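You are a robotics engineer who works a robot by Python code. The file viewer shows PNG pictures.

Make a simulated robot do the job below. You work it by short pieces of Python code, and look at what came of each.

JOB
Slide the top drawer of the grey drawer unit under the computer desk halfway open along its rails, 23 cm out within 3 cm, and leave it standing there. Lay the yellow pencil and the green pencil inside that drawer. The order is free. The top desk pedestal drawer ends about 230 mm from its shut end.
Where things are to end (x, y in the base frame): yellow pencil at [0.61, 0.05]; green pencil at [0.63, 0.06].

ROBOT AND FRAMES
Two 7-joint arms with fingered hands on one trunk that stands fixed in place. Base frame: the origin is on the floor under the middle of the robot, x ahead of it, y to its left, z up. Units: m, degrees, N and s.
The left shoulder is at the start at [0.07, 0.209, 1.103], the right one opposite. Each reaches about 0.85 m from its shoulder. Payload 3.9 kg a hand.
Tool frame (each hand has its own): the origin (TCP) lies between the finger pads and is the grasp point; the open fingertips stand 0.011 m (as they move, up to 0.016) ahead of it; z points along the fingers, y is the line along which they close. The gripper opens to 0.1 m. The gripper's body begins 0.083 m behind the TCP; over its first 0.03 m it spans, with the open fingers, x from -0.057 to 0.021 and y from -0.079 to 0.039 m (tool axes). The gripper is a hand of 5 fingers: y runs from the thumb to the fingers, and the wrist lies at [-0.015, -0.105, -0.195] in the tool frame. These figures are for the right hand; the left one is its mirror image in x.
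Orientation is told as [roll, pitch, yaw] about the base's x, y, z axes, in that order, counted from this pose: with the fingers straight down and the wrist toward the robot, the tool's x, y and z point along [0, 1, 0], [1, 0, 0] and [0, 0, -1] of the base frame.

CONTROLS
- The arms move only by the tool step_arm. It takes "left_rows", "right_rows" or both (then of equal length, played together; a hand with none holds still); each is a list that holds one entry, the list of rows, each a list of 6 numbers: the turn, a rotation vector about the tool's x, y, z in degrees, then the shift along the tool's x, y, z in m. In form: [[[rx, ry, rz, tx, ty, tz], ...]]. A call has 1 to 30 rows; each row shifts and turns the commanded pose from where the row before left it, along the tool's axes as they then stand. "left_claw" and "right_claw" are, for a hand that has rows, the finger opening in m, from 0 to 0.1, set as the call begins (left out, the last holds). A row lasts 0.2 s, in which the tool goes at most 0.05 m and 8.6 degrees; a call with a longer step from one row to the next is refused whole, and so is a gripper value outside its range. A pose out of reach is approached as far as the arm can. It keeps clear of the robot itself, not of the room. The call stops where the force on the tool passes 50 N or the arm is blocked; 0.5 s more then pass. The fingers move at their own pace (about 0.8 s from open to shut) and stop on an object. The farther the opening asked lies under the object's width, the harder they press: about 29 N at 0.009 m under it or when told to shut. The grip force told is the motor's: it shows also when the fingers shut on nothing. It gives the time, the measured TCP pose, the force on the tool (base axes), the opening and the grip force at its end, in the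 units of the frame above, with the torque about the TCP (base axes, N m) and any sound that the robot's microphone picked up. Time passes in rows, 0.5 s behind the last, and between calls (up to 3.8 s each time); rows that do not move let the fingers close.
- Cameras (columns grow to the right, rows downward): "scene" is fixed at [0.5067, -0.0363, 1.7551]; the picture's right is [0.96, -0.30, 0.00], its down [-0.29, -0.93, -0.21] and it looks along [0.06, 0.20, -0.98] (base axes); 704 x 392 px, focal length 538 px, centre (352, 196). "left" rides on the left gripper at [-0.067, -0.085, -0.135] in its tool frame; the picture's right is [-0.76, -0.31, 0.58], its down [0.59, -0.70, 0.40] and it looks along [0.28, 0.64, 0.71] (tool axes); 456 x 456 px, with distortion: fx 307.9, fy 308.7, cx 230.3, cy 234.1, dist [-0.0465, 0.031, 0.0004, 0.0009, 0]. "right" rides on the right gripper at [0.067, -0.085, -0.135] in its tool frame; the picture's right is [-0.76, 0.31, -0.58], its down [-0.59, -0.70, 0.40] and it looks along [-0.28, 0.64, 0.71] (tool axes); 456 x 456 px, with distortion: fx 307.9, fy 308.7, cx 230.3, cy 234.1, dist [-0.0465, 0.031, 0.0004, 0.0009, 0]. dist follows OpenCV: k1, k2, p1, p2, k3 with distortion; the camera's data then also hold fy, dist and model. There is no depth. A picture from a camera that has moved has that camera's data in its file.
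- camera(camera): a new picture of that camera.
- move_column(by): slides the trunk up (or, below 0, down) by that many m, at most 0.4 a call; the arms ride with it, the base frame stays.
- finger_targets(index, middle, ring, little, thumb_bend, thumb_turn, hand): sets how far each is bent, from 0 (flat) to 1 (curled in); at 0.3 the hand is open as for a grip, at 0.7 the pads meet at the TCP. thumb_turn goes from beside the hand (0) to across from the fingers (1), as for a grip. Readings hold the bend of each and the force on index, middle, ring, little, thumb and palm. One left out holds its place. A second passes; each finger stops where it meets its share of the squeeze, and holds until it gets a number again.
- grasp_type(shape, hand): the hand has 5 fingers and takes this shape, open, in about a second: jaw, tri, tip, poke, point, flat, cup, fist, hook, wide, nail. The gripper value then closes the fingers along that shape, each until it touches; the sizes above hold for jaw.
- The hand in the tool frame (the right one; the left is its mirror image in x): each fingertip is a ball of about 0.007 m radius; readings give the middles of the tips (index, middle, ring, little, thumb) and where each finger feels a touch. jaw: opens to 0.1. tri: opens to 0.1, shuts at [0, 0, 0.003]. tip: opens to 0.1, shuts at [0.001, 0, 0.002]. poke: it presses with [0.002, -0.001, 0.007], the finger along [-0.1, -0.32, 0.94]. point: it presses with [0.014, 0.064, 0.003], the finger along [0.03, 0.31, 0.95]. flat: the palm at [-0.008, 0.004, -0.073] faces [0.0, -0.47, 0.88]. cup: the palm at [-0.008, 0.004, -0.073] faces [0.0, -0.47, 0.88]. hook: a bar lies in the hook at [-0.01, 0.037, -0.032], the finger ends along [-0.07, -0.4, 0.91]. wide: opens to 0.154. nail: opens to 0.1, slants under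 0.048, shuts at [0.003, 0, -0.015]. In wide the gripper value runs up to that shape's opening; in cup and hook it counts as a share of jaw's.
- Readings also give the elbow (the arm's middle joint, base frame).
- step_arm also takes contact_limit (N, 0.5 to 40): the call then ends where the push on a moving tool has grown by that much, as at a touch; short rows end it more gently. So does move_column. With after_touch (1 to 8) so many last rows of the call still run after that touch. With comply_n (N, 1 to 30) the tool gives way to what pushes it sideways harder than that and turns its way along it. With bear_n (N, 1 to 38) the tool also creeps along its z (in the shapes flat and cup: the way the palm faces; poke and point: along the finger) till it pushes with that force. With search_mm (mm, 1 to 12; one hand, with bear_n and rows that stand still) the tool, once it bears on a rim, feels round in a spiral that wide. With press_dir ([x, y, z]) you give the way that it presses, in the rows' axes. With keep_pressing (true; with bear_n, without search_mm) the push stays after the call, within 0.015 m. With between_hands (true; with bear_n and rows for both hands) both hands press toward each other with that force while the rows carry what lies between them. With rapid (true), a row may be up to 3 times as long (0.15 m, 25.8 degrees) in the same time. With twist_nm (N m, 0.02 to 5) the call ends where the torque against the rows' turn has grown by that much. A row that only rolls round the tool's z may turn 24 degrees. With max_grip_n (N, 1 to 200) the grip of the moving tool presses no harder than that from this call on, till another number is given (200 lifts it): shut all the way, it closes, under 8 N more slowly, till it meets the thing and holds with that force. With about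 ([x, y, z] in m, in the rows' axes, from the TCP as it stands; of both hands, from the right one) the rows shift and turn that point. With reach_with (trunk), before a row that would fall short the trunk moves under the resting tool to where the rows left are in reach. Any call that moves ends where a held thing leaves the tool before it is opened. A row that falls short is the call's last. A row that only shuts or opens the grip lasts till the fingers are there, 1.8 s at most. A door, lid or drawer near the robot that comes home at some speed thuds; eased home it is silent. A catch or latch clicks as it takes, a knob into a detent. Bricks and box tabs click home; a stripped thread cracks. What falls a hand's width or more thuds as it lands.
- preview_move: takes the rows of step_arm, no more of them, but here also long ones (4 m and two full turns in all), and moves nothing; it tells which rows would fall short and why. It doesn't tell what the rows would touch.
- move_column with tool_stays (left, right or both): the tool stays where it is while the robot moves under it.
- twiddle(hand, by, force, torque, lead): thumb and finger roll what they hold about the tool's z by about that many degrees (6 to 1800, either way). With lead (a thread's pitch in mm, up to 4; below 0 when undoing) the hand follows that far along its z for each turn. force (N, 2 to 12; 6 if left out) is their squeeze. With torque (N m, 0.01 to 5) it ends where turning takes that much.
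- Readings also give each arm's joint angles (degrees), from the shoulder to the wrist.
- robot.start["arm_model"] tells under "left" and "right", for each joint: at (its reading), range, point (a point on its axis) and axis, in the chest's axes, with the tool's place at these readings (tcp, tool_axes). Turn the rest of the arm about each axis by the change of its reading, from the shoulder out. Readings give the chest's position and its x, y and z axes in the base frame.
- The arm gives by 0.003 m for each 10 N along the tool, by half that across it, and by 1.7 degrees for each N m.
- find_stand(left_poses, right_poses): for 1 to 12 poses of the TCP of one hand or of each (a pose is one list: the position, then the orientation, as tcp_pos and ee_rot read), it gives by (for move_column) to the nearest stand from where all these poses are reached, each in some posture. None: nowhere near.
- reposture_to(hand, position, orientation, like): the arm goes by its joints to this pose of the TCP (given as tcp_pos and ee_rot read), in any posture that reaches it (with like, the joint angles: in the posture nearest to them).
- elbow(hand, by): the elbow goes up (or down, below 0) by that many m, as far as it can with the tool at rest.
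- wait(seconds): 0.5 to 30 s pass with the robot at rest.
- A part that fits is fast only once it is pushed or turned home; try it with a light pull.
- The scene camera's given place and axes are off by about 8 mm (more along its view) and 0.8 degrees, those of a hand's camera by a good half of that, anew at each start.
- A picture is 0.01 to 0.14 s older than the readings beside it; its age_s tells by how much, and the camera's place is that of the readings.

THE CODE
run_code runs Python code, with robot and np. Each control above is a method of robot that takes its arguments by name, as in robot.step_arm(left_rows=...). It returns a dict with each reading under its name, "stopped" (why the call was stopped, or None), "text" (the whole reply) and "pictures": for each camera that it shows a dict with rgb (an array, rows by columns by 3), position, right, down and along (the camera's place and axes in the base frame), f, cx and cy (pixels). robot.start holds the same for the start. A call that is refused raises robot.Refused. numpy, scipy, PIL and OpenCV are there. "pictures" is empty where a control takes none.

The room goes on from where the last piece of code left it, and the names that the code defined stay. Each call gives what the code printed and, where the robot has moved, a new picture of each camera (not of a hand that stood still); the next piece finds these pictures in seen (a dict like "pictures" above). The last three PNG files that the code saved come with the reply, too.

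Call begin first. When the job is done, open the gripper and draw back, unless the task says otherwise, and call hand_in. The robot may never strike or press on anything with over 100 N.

Request:
begin()

```text
The code runs in /workdir/runs/start0.
time: 0.0
left_tcp_pos: [0.5168, 0.2459, 0.962]
left_ee_rot: [0.0, 0.0, 7.8]
left_ft_force: [0.1, -0.1, -0.3]
left_ft_torque: [-0.01, 0.01, 0.0]
left_gripper_width: 0.0996
left_grasp_force: 0.1
left_shape: jaw
left_bend: [0.3, 0.3, 0.3, 0.3, 0.3, 0.98]
left_finger forces: [0.1, 0.1, 0.0, 0.1, 0.0, 0.1]
left_fingertips: [[-0.0063, 0.0551, -0.0009], [0.0107, 0.0561, 0.004], [0.0275, 0.058, 0.0], [0.0435, 0.054, -0.0215], [-0.0006, -0.0575, 0.0038]]
left_joint angles: [168.2, 0.6, -6.6, 124.3, 0.6, -8.0, 4.9]
left_elbow: [0.1585, 0.2144, 1.3807]
right_tcp_pos: [0.5754, -0.166, 0.9718]
right_ee_rot: [-0.1, -0.1, 7.9]
right_ft_force: [-0.1, 0.1, -0.3]
right_ft_torque: [0.02, 0.0, 0.03]
right_gripper_width: 0.1
right_grasp_force: 0.0
right_shape: jaw
right_bend: [0.3, 0.3, 0.3, 0.3, 0.3, 0.98]
right_finger forces: [0.0, 0.1, 0.0, 0.0, 0.0, 0.1]
right_fingertips: [[0.0063, 0.0546, 0.0001], [-0.0105, 0.0562, 0.0047], [-0.028, 0.0571, -0.0005], [-0.0425, 0.0526, -0.0209], [0.0007, -0.0574, 0.0035]]
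right_joint angles: [159.0, 8.9, 7.3, 110.1, -22.6, -16.2, 20.2]
right_elbow: [0.2025, -0.2479, 1.3581]
trunk travel left (down, up): [-0.745, 0.095]
chest position: [-0.0007, -0.0, 1.1028]
chest axes: [[1.0, 0.0, 0.0], [0.0, 1.0, 0.0], [0.0, 0.0, 1.0]]
at 0 s; pictures: scene, right, left
```

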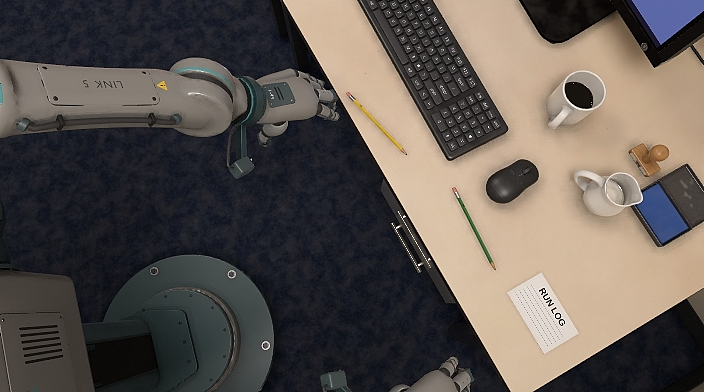

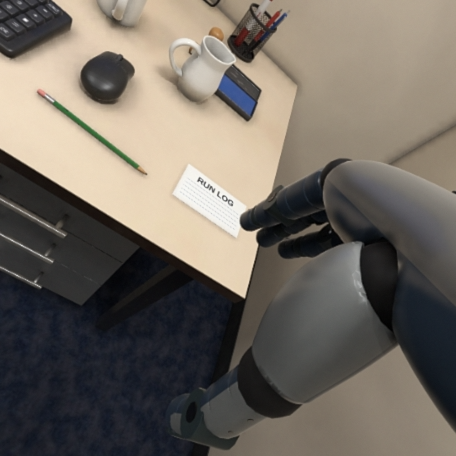

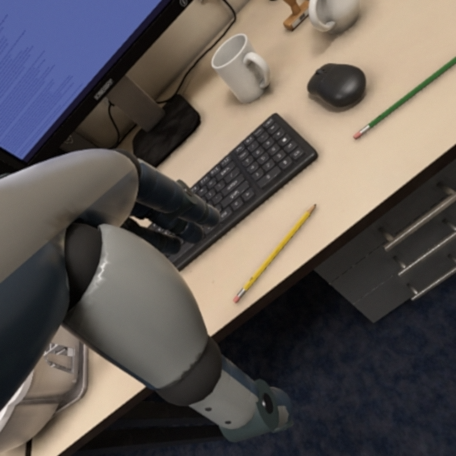

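```python
import numpy as np, cv2, json, os
from PIL import Image
s=robot.start
print(s.keys())
print(s['arm_model'])
for k,p in s['pictures'].items():
    print(k,{a:b for a,b in p.items() if a!='rgb'})
print(os.listdir('.'))
def save(name,rgb,scale=2,crop=None):
    im=rgb
    if crop: im=rgb[crop[1]:crop[3],crop[0]:crop[2]]
    Image.fromarray(im).resize((int(im.shape[1]*scale),int(im.shape[0]*scale)),Image.BICUBIC).save(name)
save('a.png',s['pictures']['scene']['rgb'],2)
save('b.png',s['pictures']['right']['rgb'],2)
save('c.png',s['pictures']['left']['rgb'],2)
```

```text
dict_keys(['stopped', 'text', 'time', 'left_tcp_pos', 'left_ee_rot', 'left_ft_force', 'left_ft_torque', 'left_gripper_width', 'left_grasp_force', 'left_shape', 'left_bend', 'left_finger forces', 'left_fingertips', 'left_joint angles', 'left_elbow', 'right_tcp_pos', 'right_ee_rot', 'right_ft_force', 'right_ft_torque', 'right_gripper_width', 'right_grasp_force', 'right_shape', 'right_bend', 'right_finger forces', 'right_fingertips', 'right_joint angles', 'right_elbow', 'trunk travel left (down, up)', 'chest position', 'chest axes', 'pictures', 'arm_model'])
{'left': {'at': [168.17, 0.64, -6.63, 124.26, 0.58, -8.0, 4.86], 'range': [[-66.0, 170.0], [-23.0, 147.0], [-147.0, 147.0], [2.0, 144.0], [-164.0, 164.0], [-164.0, 164.0], [-172.0, 172.0]], 'point': [[0.07, 0.1395, 0.0], [0.07, 0.2087, 0.0], [0.0877, 0.2097, 0.0846], [0.1579, 0.2154, 0.2759], [0.2533, 0.2272, 0.2189], [0.4109, 0.2476, 0.0539], [0.4437, 0.2522, 0.0099]], 'axis': [[0.0, -1.0, 0.0], [-0.9788, 0.0, 0.205], [-0.205, -0.0112, -0.9787], [-0.1154, 0.9932, 0.0128], [-0.688, -0.0892, 0.7203], [-0.2379, -0.904, 0.3552], [-0.5962, -0.0826, 0.7986]], 'slides': [False, False, False, False, False, False, False], 'tcp': [0.5172, 0.2472, -0.1411],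 'tool_axes': [[-0.1371, 0.9906, 0.0001], [0.9906, 0.1371, 0.0001], [0.0001, 0.0001, -1.0]]}, 'right': {'at': [158.98, 8.89, 7.33, 110.12, -22.61, -16.21, 20.18], 'range': [[-66.0, 170.0], [-23.0, 147.0], [-147.0, 147.0], [2.0, 144.0], [-164.0, 164.0], [-164.0, 164.0], [-172.0, 172.0]], 'point': [[0.07, -0.1395, 0.0], [0.07, -0.2087, 0.0], [0.1006, -0.2221, 0.0797], [0.1998, -0.2495, 0.2557], [0.3005, -0.2341, 0.2096], [0.4732, -0.1948, 0.0644], [0.506, -0.1903, 0.0205]], 'axis': [[0.0, -1.0, 0.0], [0.9335, 0.0, -0.3587], [0.3544, -0.1546, 0.9222], [-0.0641, 0.9799, 0.1889], [0.754, 0.1715, -0.6341], [0.646, -0.7314, -0.2185], [0.597, 0.0818, -0.7981]], 'slides': [False, False, False, False, False, False, False], 'tcp': [0.5755, -0.1657, -0.1305], 'tool_axes': [[-0.1369, 0.9906, -0.0009], [0.9906, 0.1369, 0.0009], [0.001, -0.0008, -1.0]]}}
scene {'position': array([ 0.5067, -0.0363,  1.7551]), 'right': array([ 0.9551, -0.2964,  0.    ]), 'down': array([-0.2896, -0.9334, -0.212 ]), 'along': array([ 0.0628,  0.2025, -0.9773]), 'f': 538.5, 'cx': 352.0, 'cy': 196.0, 'age_s': 0.02}
right {'position': array([ 0.4829, -0.1112,  1.1067]), 'right': array([ 0.4072, -0.7073,  0.5779]), 'down': array([-0.6156, -0.68  , -0.3984]), 'along': array([ 0.6748, -0.1935, -0.7122]), 'f': 307.9, 'cx': 230.3, 'cy': 234.1, 'fy': 308.7, 'dist': array([-0.0465,  0.031 ,  0.0004,  0.0009,  0.    ]), 'model': 'radial', 'age_s': 0.029}
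left {'position': array([0.4415, 0.1689, 1.097 ]), 'right': array([-0.1998, -0.7917, -0.5773]), 'down': array([-0.7767,  0.4871, -0.3994]), 'along': array([ 0.5974,  0.3686, -0.7122]), 'f': 307.9, 'cx': 230.3, 'cy': 234.1, 'fy': 308.7, 'dist': array([-0.0465,  0.031 ,  0.0004,  0.0009,  0.    ]), 'model': 'radial', 'age_s': 0.043}
['now.json', '.link', '.new', '.mark', '.shown', 'printed.txt', 'pics']
at 0 s; pictures: a.png, b.png, c.png
```

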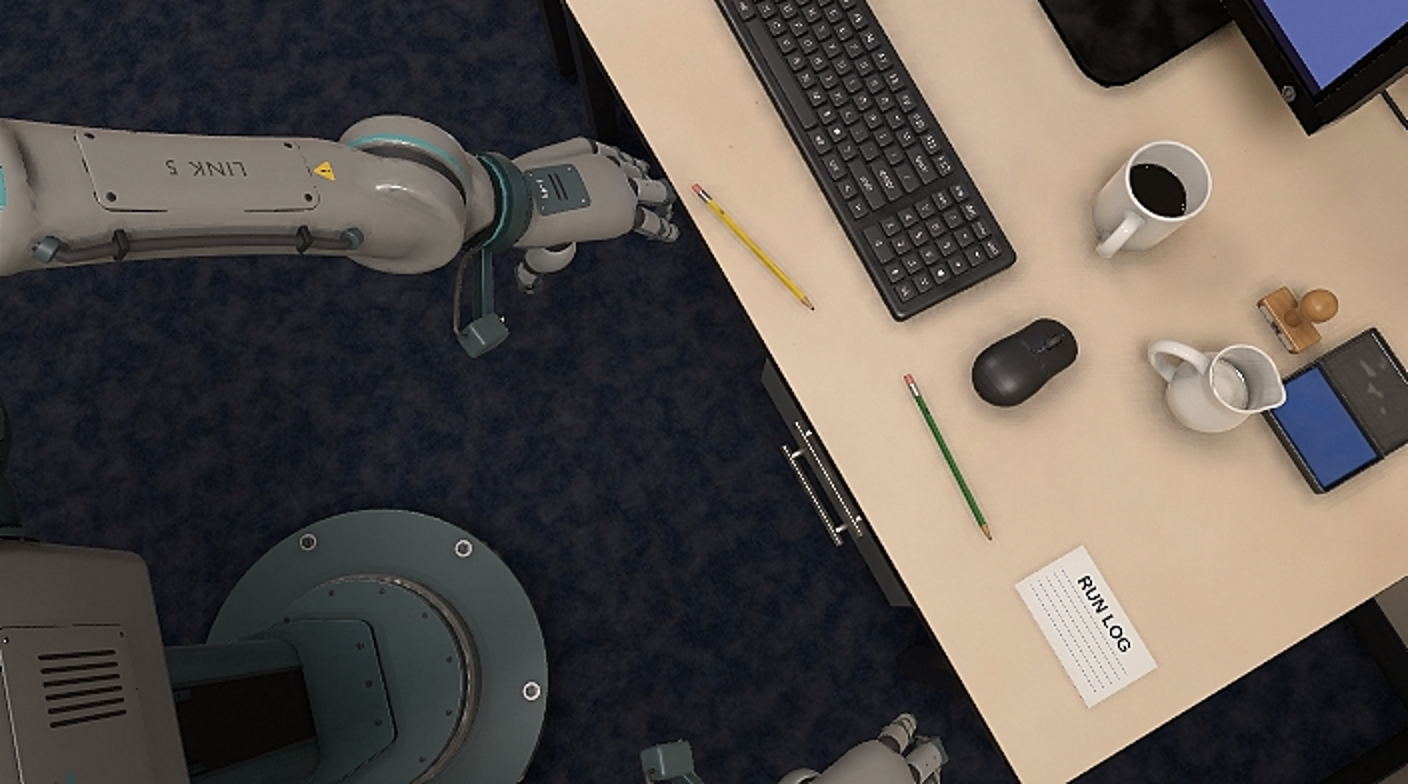

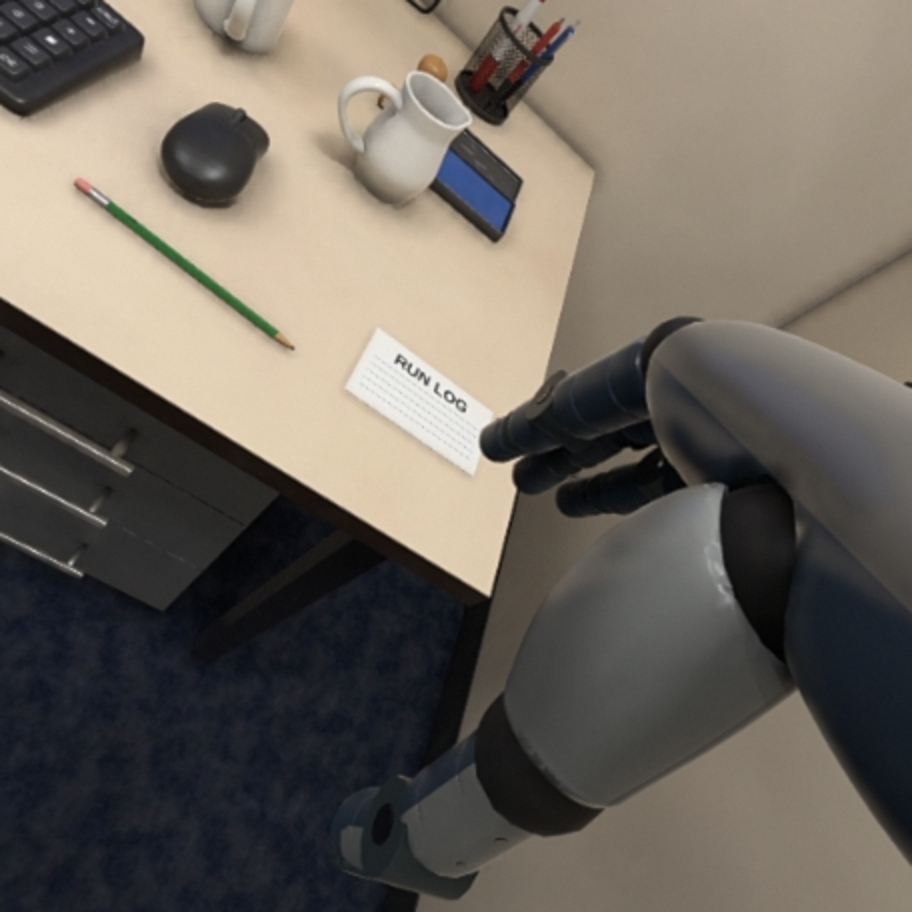

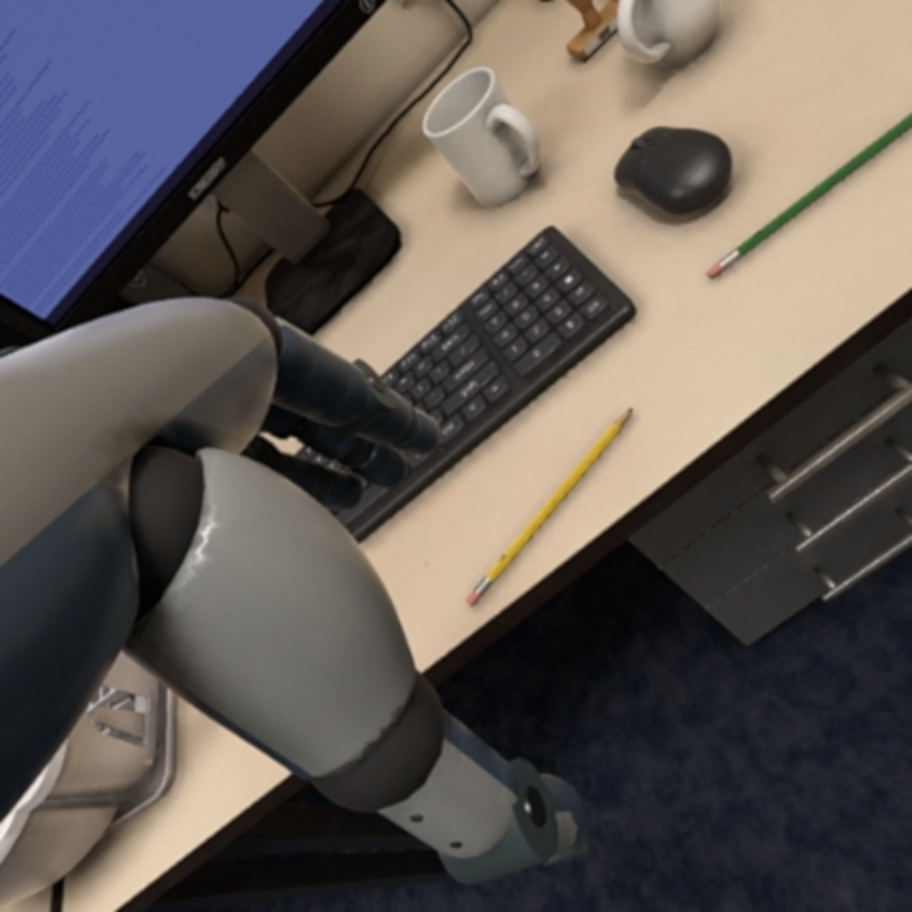

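```python
from scipy.spatial.transform import Rotation as Rot
np.set_printoptions(precision=4,suppress=True,linewidth=150)
def KD(p):
    K=np.array([[p['f'],0,p['cx']],[0,p.get('fy',p['f']),p['cy']],[0,0,1.]])
    return K,np.array(p.get('dist',np.zeros(5)),float)
def ray(p,uv):
    K,D=KD(p)
    xy=cv2.undistortPoints(np.array([[uv]],float),K,D)[0,0]
    d=xy[0]*np.array(p['right'])+xy[1]*np.array(p['down'])+np.array(p['along'])
    return np.array(p['position'],float),d/np.linalg.norm(d)
def proj(p,X):
    K,D=KD(p)
    X=np.atleast_2d(np.array(X,float))-np.array(p['position'])
    C=X@np.array([p['right'],p['down'],p['along']]).T
    return cv2.projectPoints(C,np.zeros(3),np.zeros(3),K,D)[0][:,0]
def tri(*obs):
    A=np.zeros((3,3));b=np.zeros(3);rs=[]
    for p,uv in obs:
        o,d=ray(p,uv);M=np.eye(3)-np.outer(d,d);A+=M;b+=M@o;rs.append((o,M))
    X=np.linalg.solve(A,b)
    return X,np.array([np.linalg.norm(M@(X-o)) for o,M in rs])
def onz(p,uv,z):
    o,d=ray(p,uv);return o+d*(z-o[2])/d[2]
h=lambda u,v,k=2,o=(0,0):((u+.5)/k-.5+o[0],(v+.5)/k-.5+o[1])
P0=s['pictures'];S,R_,L_=P0['scene'],P0['right'],P0['left']
print('green eraser',tri((S,h(908,375)),(R_,h(77,182)),(L_,h(709,275))))
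print('green tip',tri((S,h(991,541)),(R_,h(295,349))))
print('yellow eraser',tri((S,h(695,186)),(L_,h(470,603))))
print('yellow tip',tri((S,h(814,310)),(L_,h(632,408))))
print('card',tri((S,h(1015,585)),(R_,h(345,387))),tri((S,h(1084,545)),(R_,h(378,328))),tri((S,h(1090,708)),(R_,h(472,475))))
print('handle2 left',tri((S,h(797,422)),(L_,h(799,548))))
print('handle3 left',tri((S,h(784,446)),(L_,h(824,598))))
print('handle2 right',tri((S,h(860,536)),(R_,h(105,524))))
print('handle3 right',tri((S,h(840,545)),(R_,h(82,575))))
print('handle1 right',tri((S,h(860,536)),(R_,h(131,471))))
print('handle1 left',tri((S,h(797,422)),(L_,h(772,497))))
print('bottom corner',tri((S,h(762,380)),(L_,h(748,645))),tri((S,h(892,606)),(R_,h(163,610))))
for uv in [(566,0),(767,345),(1022,784)]: print(onz(S,h(*uv),0.75))
```

```text
green eraser (array([0.7652, 0.1252, 0.7486]), array([0.006 , 0.0044, 0.0019]))
green tip (array([ 0.7832, -0.0473,  0.7569]), array([0.0063, 0.0063]))
yellow eraser (array([0.6263, 0.3745, 0.7449]), array([0.0034, 0.0034]))
yellow tip (array([0.6946, 0.2131, 0.7579]), array([0.0036, 0.0036]))
card (array([ 0.7887, -0.0913,  0.7592]), array([0.0062, 0.0062])) (array([ 0.8636, -0.0762,  0.7552]), array([0.0061, 0.0061])) (array([ 0.8107, -0.2096,  0.7647]), array([0.0047, 0.0047]))
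handle2 left (array([0.6921, 0.1682, 0.402 ]), array([0.0049, 0.0049]))
handle3 left (array([0.691 , 0.1718, 0.2001]), array([0.0043, 0.0043]))
handle2 right (array([0.7341, 0.0043, 0.3742]), array([0.0093, 0.0093]))
handle3 right (array([0.7387, 0.007 , 0.1497]), array([0.011, 0.011]))
handle1 right (array([ 0.6991, -0.0072,  0.6004]), array([0.013, 0.013]))
handle1 left (array([0.6771, 0.1552, 0.5615]), array([0.0085, 0.0085]))
bottom corner (array([0.7074, 0.3021, 0.0623]), array([0.0052, 0.0052])) (array([ 0.788 , -0.1034,  0.1003]), array([0.012, 0.012]))
[0.5575 0.6123 0.75  ]
[0.6427 0.1989 0.75  ]
[ 0.7346 -0.25    0.75  ]
at 0 s; pictures: none, as the robot has not moved
```

```python
R0=np.array([[0,1,0],[1,0,0],[0,0,-1.]]).T
def Rof(rpy): return Rot.from_euler('xyz',rpy,degrees=True).as_matrix()@R0
def rpyof(R): return Rot.from_matrix(R@R0.T).as_euler('xyz',degrees=True)
st=dict(s)
def upd(r):
    global st
    st.update({k:v for k,v in r.items() if k!='pictures'}); return r
def pose(hd): return np.array(st[hd+'_tcp_pos'],float),Rof(st[hd+'_ee_rot'])
def rows_between(p0,Ra,p1,Rb,step=0.03,astep=6,n=None):
    rv=Rot.from_matrix(Ra.T@Rb).as_rotvec()
    if n is None: n=max(1,int(np.ceil(max(np.linalg.norm(p1-p0)/step,np.degrees(np.linalg.norm(rv))/astep))))
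    rows=[];Rc=Ra.copy();dR=Rot.from_rotvec(rv/n).as_matrix()
    for i in range(n):
        rows.append([float(x) for x in list(np.degrees(rv/n))+list(Rc.T@((p1-p0)/n))]);Rc=Rc@dR
    return rows
def show(hd,r=None):
    r=r or st
    print(hd,'t',r.get('time'),'pos',r[hd+'_tcp_pos'],'rot',r[hd+'_ee_rot'],'F',r[hd+'_ft_force'],'T',r[hd+'_ft_torque'],'w',r[hd+'_gripper_width'],'g',r[hd+'_grasp_force'],'q',r[hd+'_joint angles'],'elb',r[hd+'_elbow'],'chest',r['chest position'][2],'stopped',r.get('stopped'))
def go(hd,p=None,rpy=None,step=0.03,astep=6,claw=None,pad=0,**kw):
    p0,Ra=pose(hd)
    p1=p0 if p is None else np.array(p,float)
    Rb=Ra if rpy is None else (Rof(rpy) if np.ndim(rpy)==1 else rpy)
    rows=rows_between(p0,Ra,p1,Rb,step,astep)+[[0]*6]*pad
    for i in range(0,len(rows),30):
        a={hd+'_rows':[rows[i:i+30]]}
        if claw is not None: a[hd+'_claw']=claw
        r=upd(robot.step_arm(**a,**kw))
        if r['stopped']: break
    show(hd,r);return r
def pv(hd,p,rpy,frm=None):
    p0,Ra=frm or pose(hd)
    rows=rows_between(p0,Ra,np.array(p,float),Rof(rpy) if np.ndim(rpy)==1 else rpy,0.04,8)
    r=robot.preview_move(**{hd+'_rows':[rows]});print(r['text']);return r
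AM=s['arm_model']
def fk(hd,q,chest=(0,0,1.1028)):
    m=AM[hd];Rc=np.eye(3);t=np.zeros(3);pts=[]
    for i in range(7):
        a=np.array(m['axis'][i]);c=np.array(m['point'][i])
        pts.append(Rc@c+t)
        Ri=Rot.from_rotvec(a/np.linalg.norm(a)*np.radians(q[i]-m['at'][i])).as_matrix()
        t=t+Rc@(c-Ri@c);Rc=Rc@Ri
    return Rc@np.array(m['tcp'])+t+chest,Rc@np.array(m['tool_axes']).T,np.array(pts)+chest
from scipy.optimize import least_squares
def ik(hd,p,R,q0,cz=1.1028,w=1e-4):
    rg=np.array(AM[hd]['range']);q0=np.clip(q0,rg[:,0]+1.01,rg[:,1]-1.01)
    def f(q):
        pp,RR,_=fk(hd,q,(0,0,cz))
        return np.r_[(pp-p)*10,Rot.from_matrix(R.T@RR).as_rotvec()*2,w*(q-q0)]
    r=least_squares(f,q0,bounds=(rg[:,0]+1,rg[:,1]-1))
    return r.x,np.linalg.norm(r.fun[:6])
print(fk('right',s['right_joint angles']))
for uv in [(274,335),(190,255),(104,320)]: print(onz(S,uv,0.05))
print(robot.find_stand(right_poses=[[0.69,0.08,0.58,0,-60,11.6],[0.465,0.034,0.58,0,-60,11.6]])['text'])
print(robot.find_stand(right_poses=[[0.69,0.08,0.58,0,-90,11.6],[0.465,0.034,0.58,0,-90,11.6]])['text'])
print(robot.find_stand(left_poses=[[0.69,0.08,0.58,0,-60,11.6],[0.465,0.034,0.58,0,-60,11.6]])['text'])
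pv('right',[0.50,-0.05,0.80],[0,-20,25])
pv('left',[0.45,0.25,0.80],[0,-20,-20])
```

```text
(array([ 0.5757, -0.166 ,  0.9726]), array([[-0.1359,  0.9907,  0.0017],
       [ 0.9907,  0.1359, -0.0003],
       [-0.0005,  0.0016, -1.    ]]), array([[ 0.07  , -0.1395,  1.1028],
       [ 0.07  , -0.2087,  1.1028],
       [ 0.1006, -0.2221,  1.1825],
       [ 0.1997, -0.2496,  1.3585],
       [ 0.3004, -0.2342,  1.3125],
       [ 0.4733, -0.195 ,  1.1674],
       [ 0.5061, -0.1905,  1.1235]]))
[ 0.2584 -0.0289  0.05  ]
[0.07   0.2865 0.05  ]
[-0.2307  0.1699  0.05  ]
by: -0.4
by: -0.5
by: -0.3
every row is in reach
right fingertips at the last pose, as now bent (base frame): [[0.544, -0.022, 0.82], [0.555, -0.036, 0.817], [0.561, -0.052, 0.821], [0.557, -0.071, 0.839], [0.452, -0.072, 0.779]]
every row is in reach
left fingertips at the last pose, as now bent (base frame): [[0.497, 0.228, 0.819], [0.506, 0.243, 0.816], [0.511, 0.259, 0.82], [0.506, 0.277, 0.839], [0.4, 0.269, 0.778]]
at 0 s; pictures: scene
```

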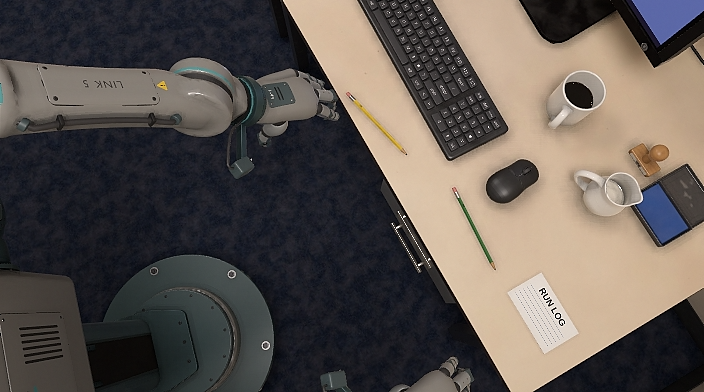

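```python
yaw=11.6
n=np.array([np.cos(np.radians(yaw)),np.sin(np.radians(yaw)),0]);e=np.array([-n[1],n[0],0])
H=np.array([0.69,0.08,0.58])
for hd in ['right','left']:
  for cz in [1.1,1.0,0.9]:
    for pit in [-30,-45,-60]:
        q=np.array(s[hd+'_joint angles'])
        out=[]
        for d in [0.12,0,0.23]:
            q,err=ik(hd,H-n*d,Rof([0,pit,yaw]),q,cz,w=1e-3)
            pts=fk(hd,q,(0,0,cz))[2]
            out.append((q.round(0).tolist(),round(err,3),pts[3].round(2).tolist()))
        print(hd,cz,pit,out[1],out[2])
```

```text
right 1.1 -30 ([55.0, -20.0, 14.0, 12.0, 5.0, 30.0, -41.0], np.float64(0.129), [0.27, -0.1, 0.92]) ([79.0, -22.0, 11.0, 87.0, -14.0, 92.0, -41.0], np.float64(0.004), [0.33, -0.1, 1.02])
right 1.1 -45 ([50.0, -20.0, 9.0, 12.0, -11.0, 46.0, -32.0], np.float64(0.278), [0.26, -0.11, 0.9]) ([67.0, -22.0, 7.0, 77.0, -29.0, 112.0, -50.0], np.float64(0.005), [0.3, -0.1, 0.97])
right 1.1 -60 ([47.0, -19.0, 4.0, 11.0, -18.0, 60.0, -31.0], np.float64(0.529), [0.25, -0.11, 0.89]) ([53.0, -22.0, -0.0, 58.0, -41.0, 127.0, -58.0], np.float64(0.006), [0.27, -0.1, 0.92])
right 1.0 -30 ([86.0, -19.0, 16.0, 55.0, 7.0, 45.0, -40.0], np.float64(0.003), [0.34, -0.11, 0.95]) ([101.0, -22.0, 19.0, 108.0, -10.0, 94.0, -41.0], np.float64(0.003), [0.33, -0.09, 1.02])
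right 1.0 -45 ([77.0, -18.0, 15.0, 49.0, -12.0, 65.0, -40.0], np.float64(0.003), [0.33, -0.11, 0.91]) ([89.0, -22.0, 16.0, 101.0, -29.0, 120.0, -54.0], np.float64(0.004), [0.33, -0.09, 0.97])
right 1.0 -60 ([60.0, -19.0, 13.0, 27.0, -26.0, 75.0, -39.0], np.float64(0.012), [0.29, -0.11, 0.84]) ([77.0, -22.0, 11.0, 89.0, -51.0, 144.0, -71.0], np.float64(0.007), [0.32, -0.1, 0.91])
right 0.9 -30 ([108.0, -19.0, 18.0, 73.0, 14.0, 44.0, -38.0], np.float64(0.002), [0.33, -0.11, 0.95]) ([125.0, -22.0, 28.0, 123.0, 1.0, 86.0, -36.0], np.float64(0.003), [0.3, -0.09, 1.03])
right 0.9 -45 ([100.0, -17.0, 19.0, 72.0, -6.0, 68.0, -40.0], np.float64(0.002), [0.34, -0.11, 0.92]) ([111.0, -22.0, 24.0, 119.0, -21.0, 117.0, -51.0], np.float64(0.004), [0.32, -0.09, 0.97])
right 0.9 -60 ([89.0, -17.0, 19.0, 64.0, -24.0, 88.0, -46.0], np.float64(0.002), [0.34, -0.12, 0.86]) ([98.0, -22.0, 20.0, 111.0, -50.0, 149.0, -75.0], np.float64(0.009), [0.33, -0.09, 0.91])
left 1.1 -30 ([68.0, -13.0, 6.0, 38.0, 21.0, 52.0, -41.0], np.float64(0.005), [0.32, 0.14, 0.97]) ([79.0, -22.0, 12.0, 87.0, 4.0, 99.0, -40.0], np.float64(0.003), [0.32, 0.09, 1.02])
left 1.1 -45 ([50.0, -14.0, 5.0, 15.0, 9.0, 62.0, -43.0], np.float64(0.044), [0.27, 0.14, 0.9]) ([66.0, -22.0, 9.0, 75.0, -12.0, 121.0, -52.0], np.float64(0.004), [0.3, 0.1, 0.97])
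left 1.1 -60 ([45.0, -14.0, -4.0, 11.0, 5.0, 73.0, -41.0], np.float64(0.32), [0.25, 0.14, 0.88]) ([51.0, -22.0, 4.0, 56.0, -27.0, 136.0, -65.0], np.float64(0.006), [0.26, 0.1, 0.91])
left 1.0 -30 ([93.0, -13.0, 9.0, 69.0, 20.0, 58.0, -38.0], np.float64(0.002), [0.35, 0.14, 0.99]) ([100.0, -22.0, 21.0, 108.0, 9.0, 101.0, -39.0], np.float64(0.003), [0.33, 0.09, 1.02])
left 1.0 -45 ([84.0, -13.0, 10.0, 63.0, 4.0, 80.0, -42.0], np.float64(0.002), [0.35, 0.14, 0.94]) ([88.0, -22.0, 18.0, 100.0, -11.0, 128.0, -55.0], np.float64(0.004), [0.33, 0.09, 0.96])
left 1.0 -60 ([70.0, -13.0, 9.0, 47.0, -10.0, 95.0, -48.0], np.float64(0.003), [0.32, 0.14, 0.88]) ([75.0, -22.0, 14.0, 88.0, -40.0, 158.0, -80.0], np.float64(0.011), [0.32, 0.09, 0.9])
left 0.9 -30 ([113.0, -14.0, 11.0, 85.0, 26.0, 55.0, -37.0], np.float64(0.002), [0.34, 0.13, 0.98]) ([124.0, -22.0, 30.0, 123.0, 21.0, 92.0, -36.0], np.float64(0.002), [0.3, 0.09, 1.02])
left 0.9 -45 ([105.0, -13.0, 13.0, 83.0, 8.0, 80.0, -41.0], np.float64(0.001), [0.35, 0.14, 0.94]) ([110.0, -22.0, 27.0, 118.0, -2.0, 125.0, -52.0], np.float64(0.004), [0.33, 0.09, 0.96])
left 0.9 -60 ([94.0, -11.0, 13.0, 75.0, -10.0, 102.0, -50.0], np.float64(0.001), [0.35, 0.14, 0.89]) ([97.0, -22.0, 23.0, 110.0, -38.0, 163.0, -82.0], np.float64(0.036), [0.33, 0.09, 0.91])
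at 0 s; pictures: none, as the robot has not moved
```

```python
views=[]
def snap(*cams):
    out={}
    for c in cams:
        r=robot.camera(camera=c);out[c]=r['pictures'][c]
    views.append(out);return out
go('right',[0.53,-0.13,0.95],[0,-10,11.6])
go('left',[0.48,0.27,0.95],[0,-10,0])
v=snap('left','right')
r=upd(robot.move_column(by=-0.15));show('right');show('left')
v=snap('left','right','scene')
save('a.png',v['right']['rgb'],2);save('b.png',v['left']['rgb'],2)
```

```text
right t 1.1 pos [0.5295, -0.1295, 0.9521] rot [0.0, -10.3, 11.7] F [-0.5, -0.8, 0.5] T [0.05, 0.0, 0.0] w 0.1 g 0.0 q [165.4, -2.1, 5.9, 128.1, -26.8, 12.6, 16.8] elb [0.1705, -0.1946, 1.3738] chest 1.1028 stopped None
left t 4.9 pos [0.4806, 0.2703, 0.9515] rot [0.3, -10.1, 0.0] F [-0.6, 0.1, -0.6] T [0.0, -0.01, 0.04] w 0.0996 g 0.0 q [154.5, 96.8, 31.8, 137.7, -102.3, -77.6, 71.6] elb [0.0852, 0.4979, 1.0723] chest 1.1008 stopped None
right t 7.3 pos [0.5307, -0.1297, 0.8013] rot [0.3, -10.2, 11.5] F [-0.6, -0.7, 0.3] T [-0.01, 0.02, 0.02] w 0.1 g 0.1 q [165.3, -2.1, 5.9, 127.9, -27.5, 12.5, 17.7] elb [0.1703, -0.1951, 1.2255] chest 0.9537 stopped None
left t 7.3 pos [0.4809, 0.2704, 0.8024] rot [0.3, -10.1, 0.1] F [0.5, -0.7, 0.7] T [0.0, 0.01, -0.04] w 0.0996 g 0.0 q [155.2, 97.0, 30.6, 137.7, -102.7, -77.5, 71.6] elb [0.0872, 0.4973, 0.9256] chest 0.9537 stopped None
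at 7 s; pictures: scene, right, left, a.png, b.png
```

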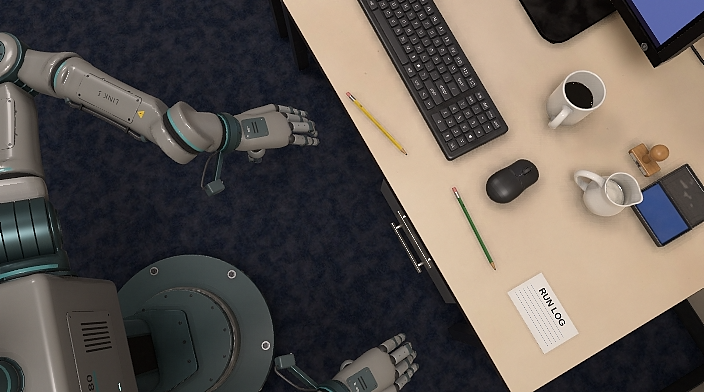

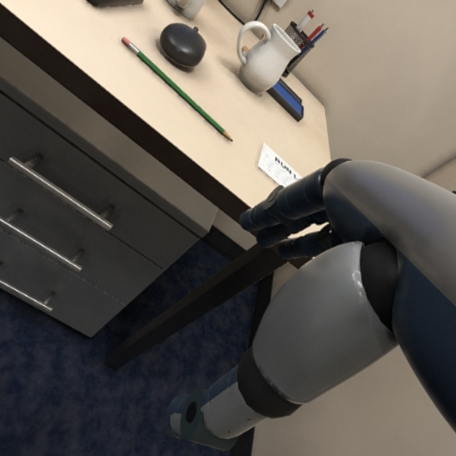

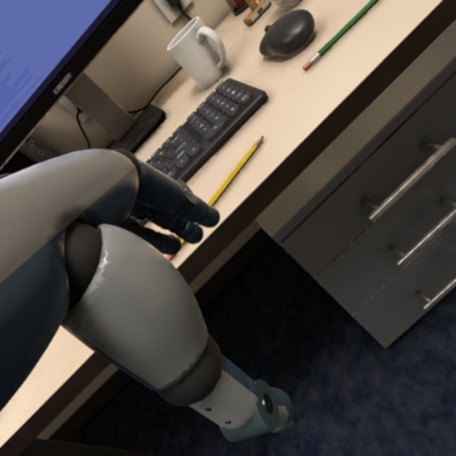

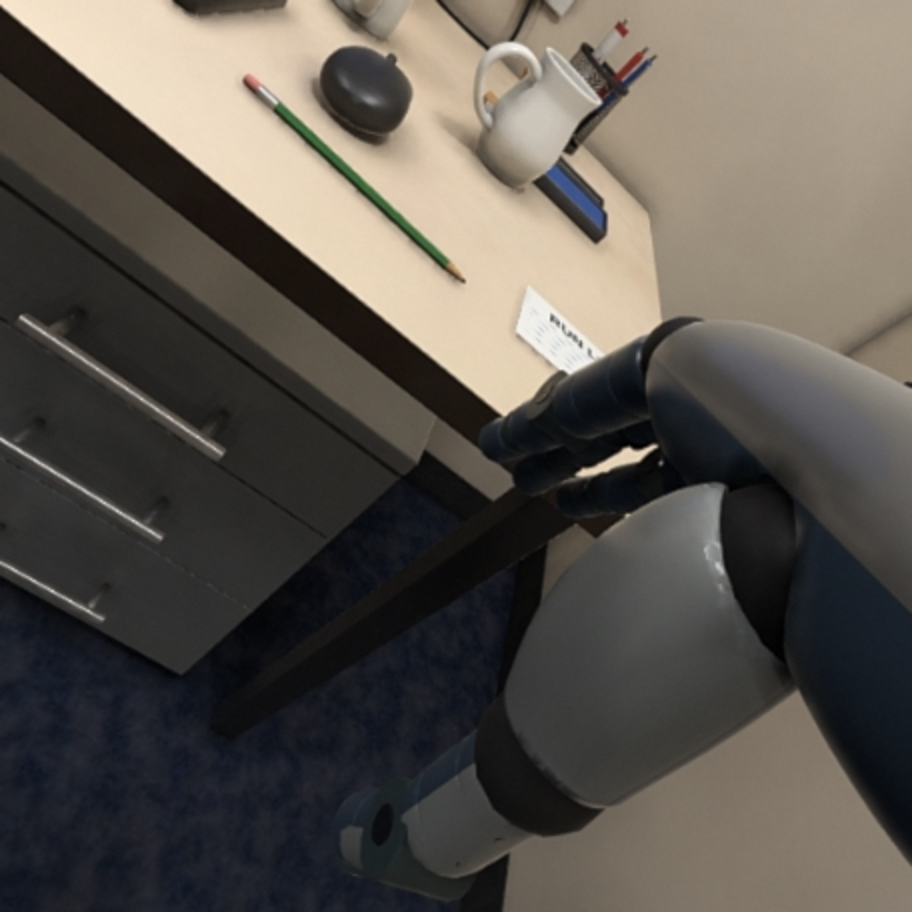

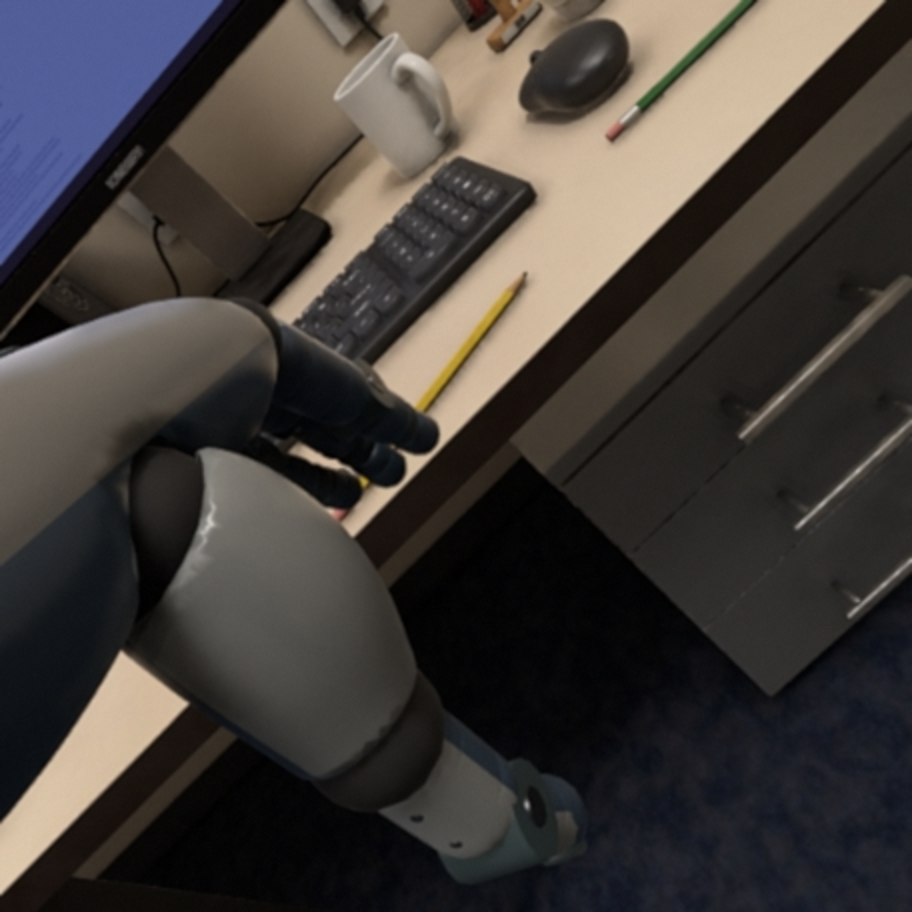

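```python
R1,L1=v['right'],v['left']
print('h1 left',tri((R1,h(20,320)),(L1,h(743,438)),(L_,h(772,497))))
print('h1 right',tri((R1,h(223,456)),(L1,h(910,281)),(R_,h(131,471))))
print('h1 post L base',tri((R1,h(72,318)),(L1,h(730,402))))
print('h1 post R base',tri((R1,h(222,418)),(L1,h(846,290))))
print('green eraser',tri((R1,h(246,78)),(R_,h(77,182)),(L_,h(709,275)),(L1,h(609,138))))
print('green tip',tri((R1,h(465,282)),(R_,h(295,349))))
print('yellow tip',tri((L1,h(527,272)),(L_,h(632,408))))
print('bottom L',tri((L1,h(772,696)),(L_,h(748,645))),'bottom R',tri((R1,h(182,674)),(R_,h(163,610))))
print('d1 lower L',tri((L1,h(634,552)),(L_,h(660,570))),'R',tri((R1,h(327,538)),(R_,h(247,525))))
```

```text
h1 left (array([0.7016, 0.1607, 0.5175]), array([0.0006, 0.0013, 0.0013]))
h1 right (array([ 0.7422, -0.0041,  0.5129]), array([0.0017, 0.0034, 0.0021]))
h1 post L base (array([0.7358, 0.1484, 0.5195]), array([0.001, 0.001]))
h1 post R base (array([0.7748, 0.0229, 0.5088]), array([0.0012, 0.0012]))
green eraser (array([0.7679, 0.1223, 0.7462]), array([0.0012, 0.0008, 0.0007, 0.002 ]))
green tip (array([ 0.7946, -0.0516,  0.7463]), array([0.0001, 0.0001]))
yellow tip (array([0.7017, 0.2098, 0.746 ]), array([0.0013, 0.0013]))
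bottom L (array([0.7107, 0.2997, 0.0379]), array([0.0009, 0.0009])) bottom R (array([ 0.8114, -0.1158,  0.0327]), array([0.0004, 0.0004]))
d1 lower L (array([0.7026, 0.2889, 0.4726]), array([0.0041, 0.0041])) R (array([ 0.8132, -0.116 ,  0.447 ]), array([0.001, 0.001]))
at 7 s; pictures: none, as the robot has not moved
```

```python
yaw=13.7
n=np.array([np.cos(np.radians(yaw)),np.sin(np.radians(yaw)),0]);e=np.array([-n[1],n[0],0]);Z=np.array([0,0,1.])
H=np.array([0.722,0.078,0.515])
for uv in [(0,5),(250,205),(478,395)]: X=onz(R1,h(*uv),0.742);print(X,X@n,X@e)
for uv in [(885,0),(600,280),(380,500),(0,890)]: X=onz(L1,h(*uv),0.742);print(X,X@n,X@e)
print(H@n,H@e,np.array([.61,.05,0])@n,np.array([.61,.05,0])@e,np.array([.63,.06,0])@n,np.array([.63,.06,0])@e)
hd='right'
for cz in [0.88,0.8,0.72]:
    for pit in [-55,-65,-75]:
        q=np.array(st[hd+'_joint angles'])
        out=[]
        for d in [0.12,0,0.23,0.29]:
            q,err=ik(hd,H-n*d,Rof([0,pit,yaw]),q,cz,w=1e-3)
            pts=fk(hd,q,(0,0,cz))[2]
            out.append((q.round(0).tolist(),round(float(err),3),pts[3].round(2).tolist()))
        print(hd,cz,pit,out[1],out[2],out[3][1])
for pit in [-55,-65,-75]:
    print(robot.find_stand(right_poses=[list(H-n*d)+[0,pit,yaw] for d in [0,0.1,0.23,0.29]])['text'])
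```

```text
[0.6521 0.1655 0.742 ] 0.672774471335794 0.006292142806034957
[0.6824 0.0432 0.742 ] 0.6732120959196151 -0.11967018609308293
[ 0.7119 -0.1066  0.742 ] 0.6664176803739321 -0.27219480868683393
[0.6821 0.0076 0.742 ] 0.6645048742362056 -0.15412023529027272
[0.6516 0.1822 0.742 ] 0.6762394310340535 0.022713570383969015
[0.6216 0.3404 0.742 ] 0.6845650206474573 0.18347976651276116
[0.551  0.6794 0.742 ] 0.696214912189701 0.5296084868472567
0.7199318400314187 -0.09521631009956026 0.6044868705018451 -0.09589381310014508 0.6262862343624542 -0.09091508482148099
right 0.88 -55 ([79.0, -18.0, 13.0, 46.0, -18.0, 70.0, -36.0], 0.004, [0.33, -0.11, 0.8]) ([94.0, -22.0, 13.0, 103.0, -37.0, 129.0, -56.0], 0.005, [0.34, -0.09, 0.87]) 0.004
right 0.88 -65 ([66.0, -18.0, 11.0, 30.0, -27.0, 76.0, -36.0], 0.01, [0.31, -0.11, 0.74]) ([86.0, -22.0, 10.0, 95.0, -53.0, 146.0, -69.0], 0.008, [0.33, -0.1, 0.83]) 0.144
right 0.88 -75 ([55.0, -19.0, 10.0, 13.0, -33.0, 77.0, -34.0], 0.159, [0.27, -0.11, 0.7]) ([79.0, -22.0, 7.0, 86.0, -71.0, 163.0, -84.0], 0.067, [0.33, -0.1, 0.8]) 0.426
right 0.8 -55 ([97.0, -17.0, 16.0, 66.0, -15.0, 73.0, -37.0], 0.002, [0.34, -0.12, 0.81]) ([112.0, -22.0, 20.0, 118.0, -31.0, 126.0, -53.0], 0.004, [0.32, -0.09, 0.87]) 0.004
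right 0.8 -65 ([89.0, -17.0, 15.0, 58.0, -25.0, 85.0, -41.0], 0.003, [0.34, -0.12, 0.77]) ([104.0, -22.0, 16.0, 111.0, -50.0, 147.0, -69.0], 0.008, [0.33, -0.09, 0.83]) 0.143
right 0.8 -75 ([78.0, -17.0, 15.0, 45.0, -35.0, 93.0, -43.0], 0.005, [0.33, -0.12, 0.72]) ([74.0, 18.0, 44.0, 103.0, -100.0, 134.0, -100.0], 0.007, [0.33, -0.28, 0.7]) 0.001
right 0.72 -55 ([113.0, -18.0, 18.0, 78.0, -9.0, 70.0, -34.0], 0.002, [0.33, -0.11, 0.8]) ([132.0, -22.0, 26.0, 129.0, -19.0, 115.0, -44.0], 0.003, [0.28, -0.09, 0.88]) 0.003
right 0.72 -65 ([105.0, -17.0, 18.0, 73.0, -20.0, 85.0, -40.0], 0.002, [0.34, -0.12, 0.77]) ([122.0, -22.0, 23.0, 124.0, -37.0, 138.0, -60.0], 0.006, [0.31, -0.09, 0.84]) 0.025
right 0.72 -75 ([97.0, -16.0, 18.0, 65.0, -31.0, 97.0, -45.0], 0.002, [0.35, -0.12, 0.72]) ([114.0, -22.0, 20.0, 118.0, -63.0, 163.0, -82.0], 0.054, [0.32, -0.09, 0.8]) 0.327
by: -0.2
by: -0.3
by: -0.3
at 7 s; pictures: scene
```

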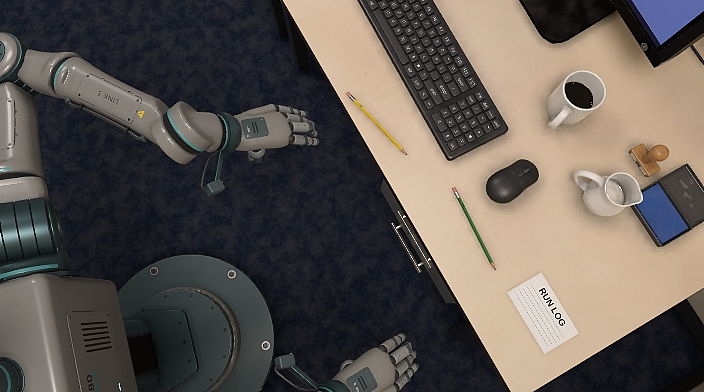

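```python
go('left',[0.46,0.40,0.95],[0,0,-5])
r=upd(robot.move_column(by=-0.2));show('right');show('left')
pv('right',H-n*0.12+Z*0.05,[0,-60,yaw])
go('right',H-n*0.12+Z*0.05,[0,-60,yaw],step=0.02,astep=4)
v=snap('left','right','scene')
save('a.png',v['right']['rgb'],2);save('b.png',v['left']['rgb'],2)
```

```text
left t 9.2 pos [0.4591, 0.4016, 0.9484] rot [-0.4, 0.1, -4.8] F [0.4, -0.7, -0.2] T [-0.02, 0.01, 0.0] w 0.0996 g 0.0 q [155.3, 93.7, 59.5, 110.6, -55.5, -106.3, 47.3] elb [0.0863, 0.4963, 0.9516] chest 0.9519 stopped None
right t 12.2 pos [0.5313, -0.1293, 0.6013] rot [0.3, -10.2, 11.6] F [-0.4, 0.3, 0.2] T [0.01, 0.0, -0.03] w 0.1 g 0.1 q [165.1, -2.1, 5.9, 127.9, -27.3, 12.7, 17.3] elb [0.1731, -0.1962, 1.0223] chest 0.7564 stopped None
left t 12.2 pos [0.459, 0.4006, 0.748] rot [-0.3, -0.1, -4.9] F [-0.2, 0.5, 0.3] T [0.0, -0.02, 0.04] w 0.0996 g 0.0 q [149.9, 93.9, 64.4, 110.9, -55.9, -105.6, 46.9] elb [0.083, 0.4941, 0.756] chest 0.7564 stopped None
every row is in reach
right fingertips at the last pose, as now bent (base frame): [[0.63, 0.061, 0.611], [0.638, 0.046, 0.611], [0.639, 0.029, 0.613], [0.622, 0.009, 0.62], [0.578, 0.042, 0.512]]
right t 15.3 pos [0.6032, 0.049, 0.5645] rot [-0.6, -59.9, 13.9] F [-0.5, -0.3, 0.4] T [-0.02, -0.04, -0.03] w 0.1 g 0.1 q [124.3, -17.5, 21.9, 108.0, -19.7, 101.2, -43.2] elb [0.3103, -0.1127, 0.8853] chest 0.7532 stopped None
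at 15 s; pictures: scene, right, left, a.png, b.png
```

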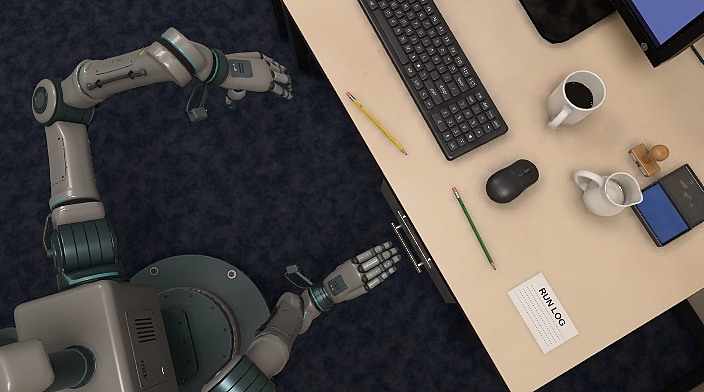

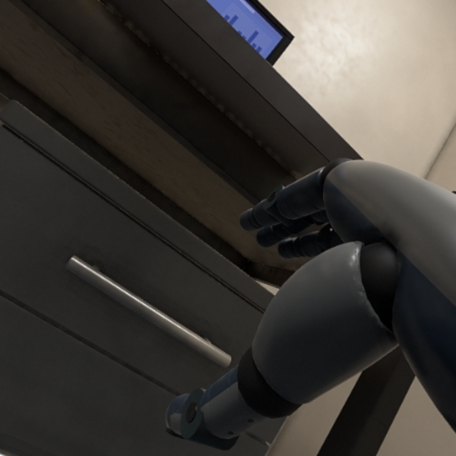

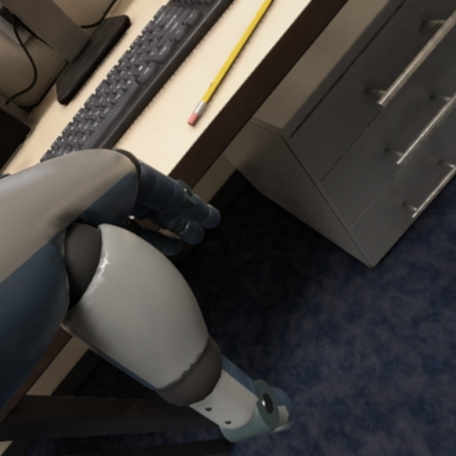

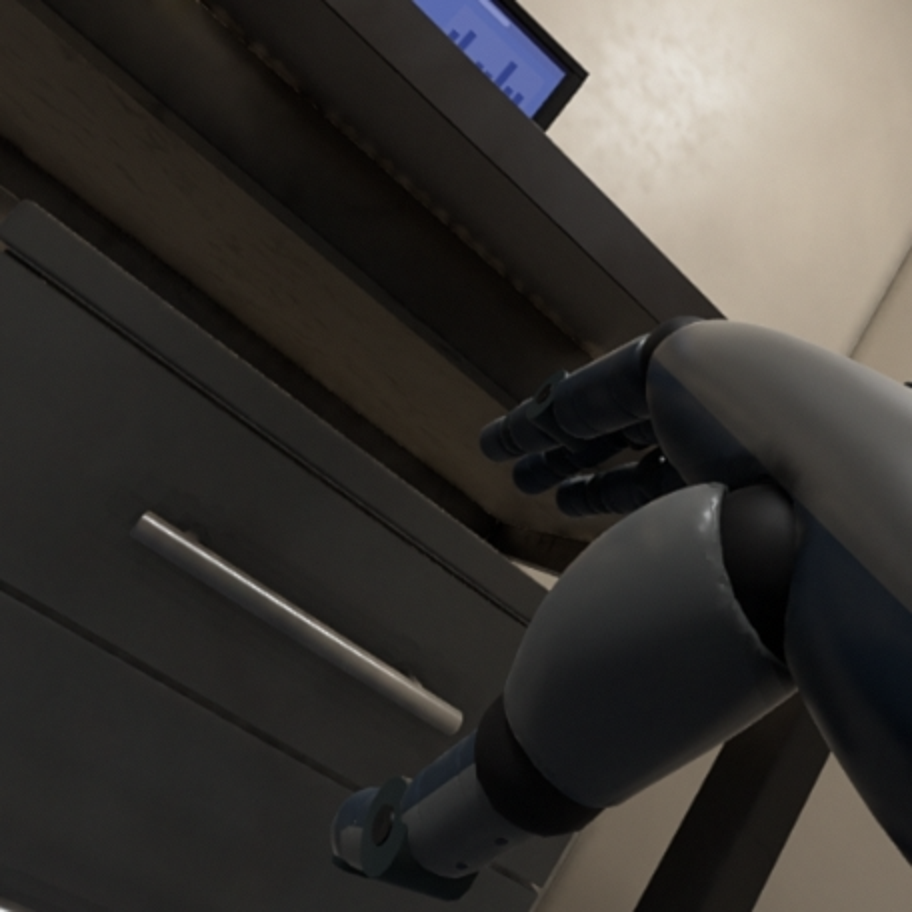

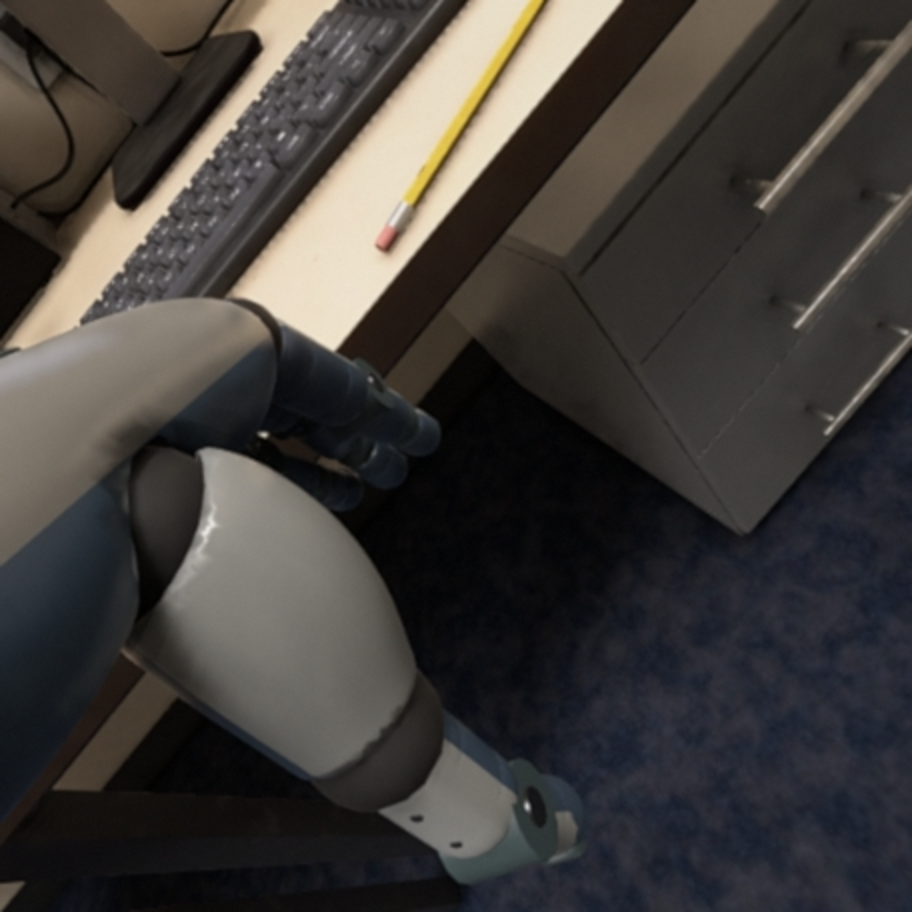

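```python
R2,L2,S2=v['right'],v['left'],v['scene']
a,ea=tri((R1,h(20,320)),(R2,h(140,523)));b,eb=tri((R1,h(223,456)),(R2,h(458,723)))
print(a,ea,b,eb,(a+b)/2,np.linalg.norm(a-b))
print(tri((R1,h(20,320)),(R2,h(140,523)),(L1,h(743,438)),(L2,h(760,209))))
print(tri((R1,h(223,456)),(R2,h(458,723)),(L1,h(910,281))))
X=tri((L1,h(730,402)),(L2,h(742,181)),(R1,h(72,318)));print('post base',X,X[0]@n)
X=tri((L1,h(563,488)),(L2,h(579,277)),(R2,h(6,251)));print('top left of front',X,X[0]@n,X[0]@e)
X=tri((L1,h(634,552)),(L2,h(641,365)));print('low left of front',X,X[0]@n,X[0]@e)
print('yellow eraser',tri((L2,h(381,248)),(L_,h(470,603))))
print('bar dia',28/2/308*np.linalg.norm(H-R2['position']))
r=go('right',H-n*0.07+Z*0.035+e*0.01,[0,-60,yaw],step=0.015,claw=0.036,pad=3)
print(r['right_fingertips'])
```

```text
[0.7036 0.1594 0.5156] [0.0023 0.0023] [ 0.7394 -0.0072  0.5171] [0.0024 0.0024] [0.7215 0.0761 0.5163] 0.17042524613782875
(array([0.7037, 0.1594, 0.5156]), array([0.0023, 0.0023, 0.001 , 0.0011]))
(array([ 0.7384, -0.006 ,  0.5158]), array([0.0028, 0.0031, 0.0033]))
post base (array([0.7362, 0.1486, 0.5189]), array([0.001 , 0.0002, 0.0009])) 0.7504439369825411
top left of front (array([0.7196, 0.2887, 0.5734]), array([0.0035, 0.001 , 0.0042])) 0.7674632829401267 0.11005716524326592
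low left of front (array([0.7196, 0.2891, 0.4498]), array([0.0008, 0.0008])) 0.7676036249764161 0.11049499876147115
yellow eraser (array([0.6236, 0.3667, 0.75  ]), array([0.0011, 0.0011]))
bar dia 0.013203826455155008
right t 17.1 pos [0.6529, 0.0714, 0.5495] rot [-0.5, -59.8, 14.4] F [-0.1, 0.3, -0.8] T [0.01, -0.04, -0.02] w 0.0336 g 0.0 q [114.1, -11.1, 25.5, 94.1, -23.5, 92.9, -48.4] elb [0.3374, -0.1431, 0.8456] chest 0.7529 stopped None
[[0.0056, 0.0195, 0.0036], [-0.0112, 0.0226, 0.0033], [-0.0269, 0.026, 0.0011], [-0.0419, 0.0266, -0.0122], [-0.0002, -0.0201, 0.0013]]
at 17 s; pictures: scene, right
```

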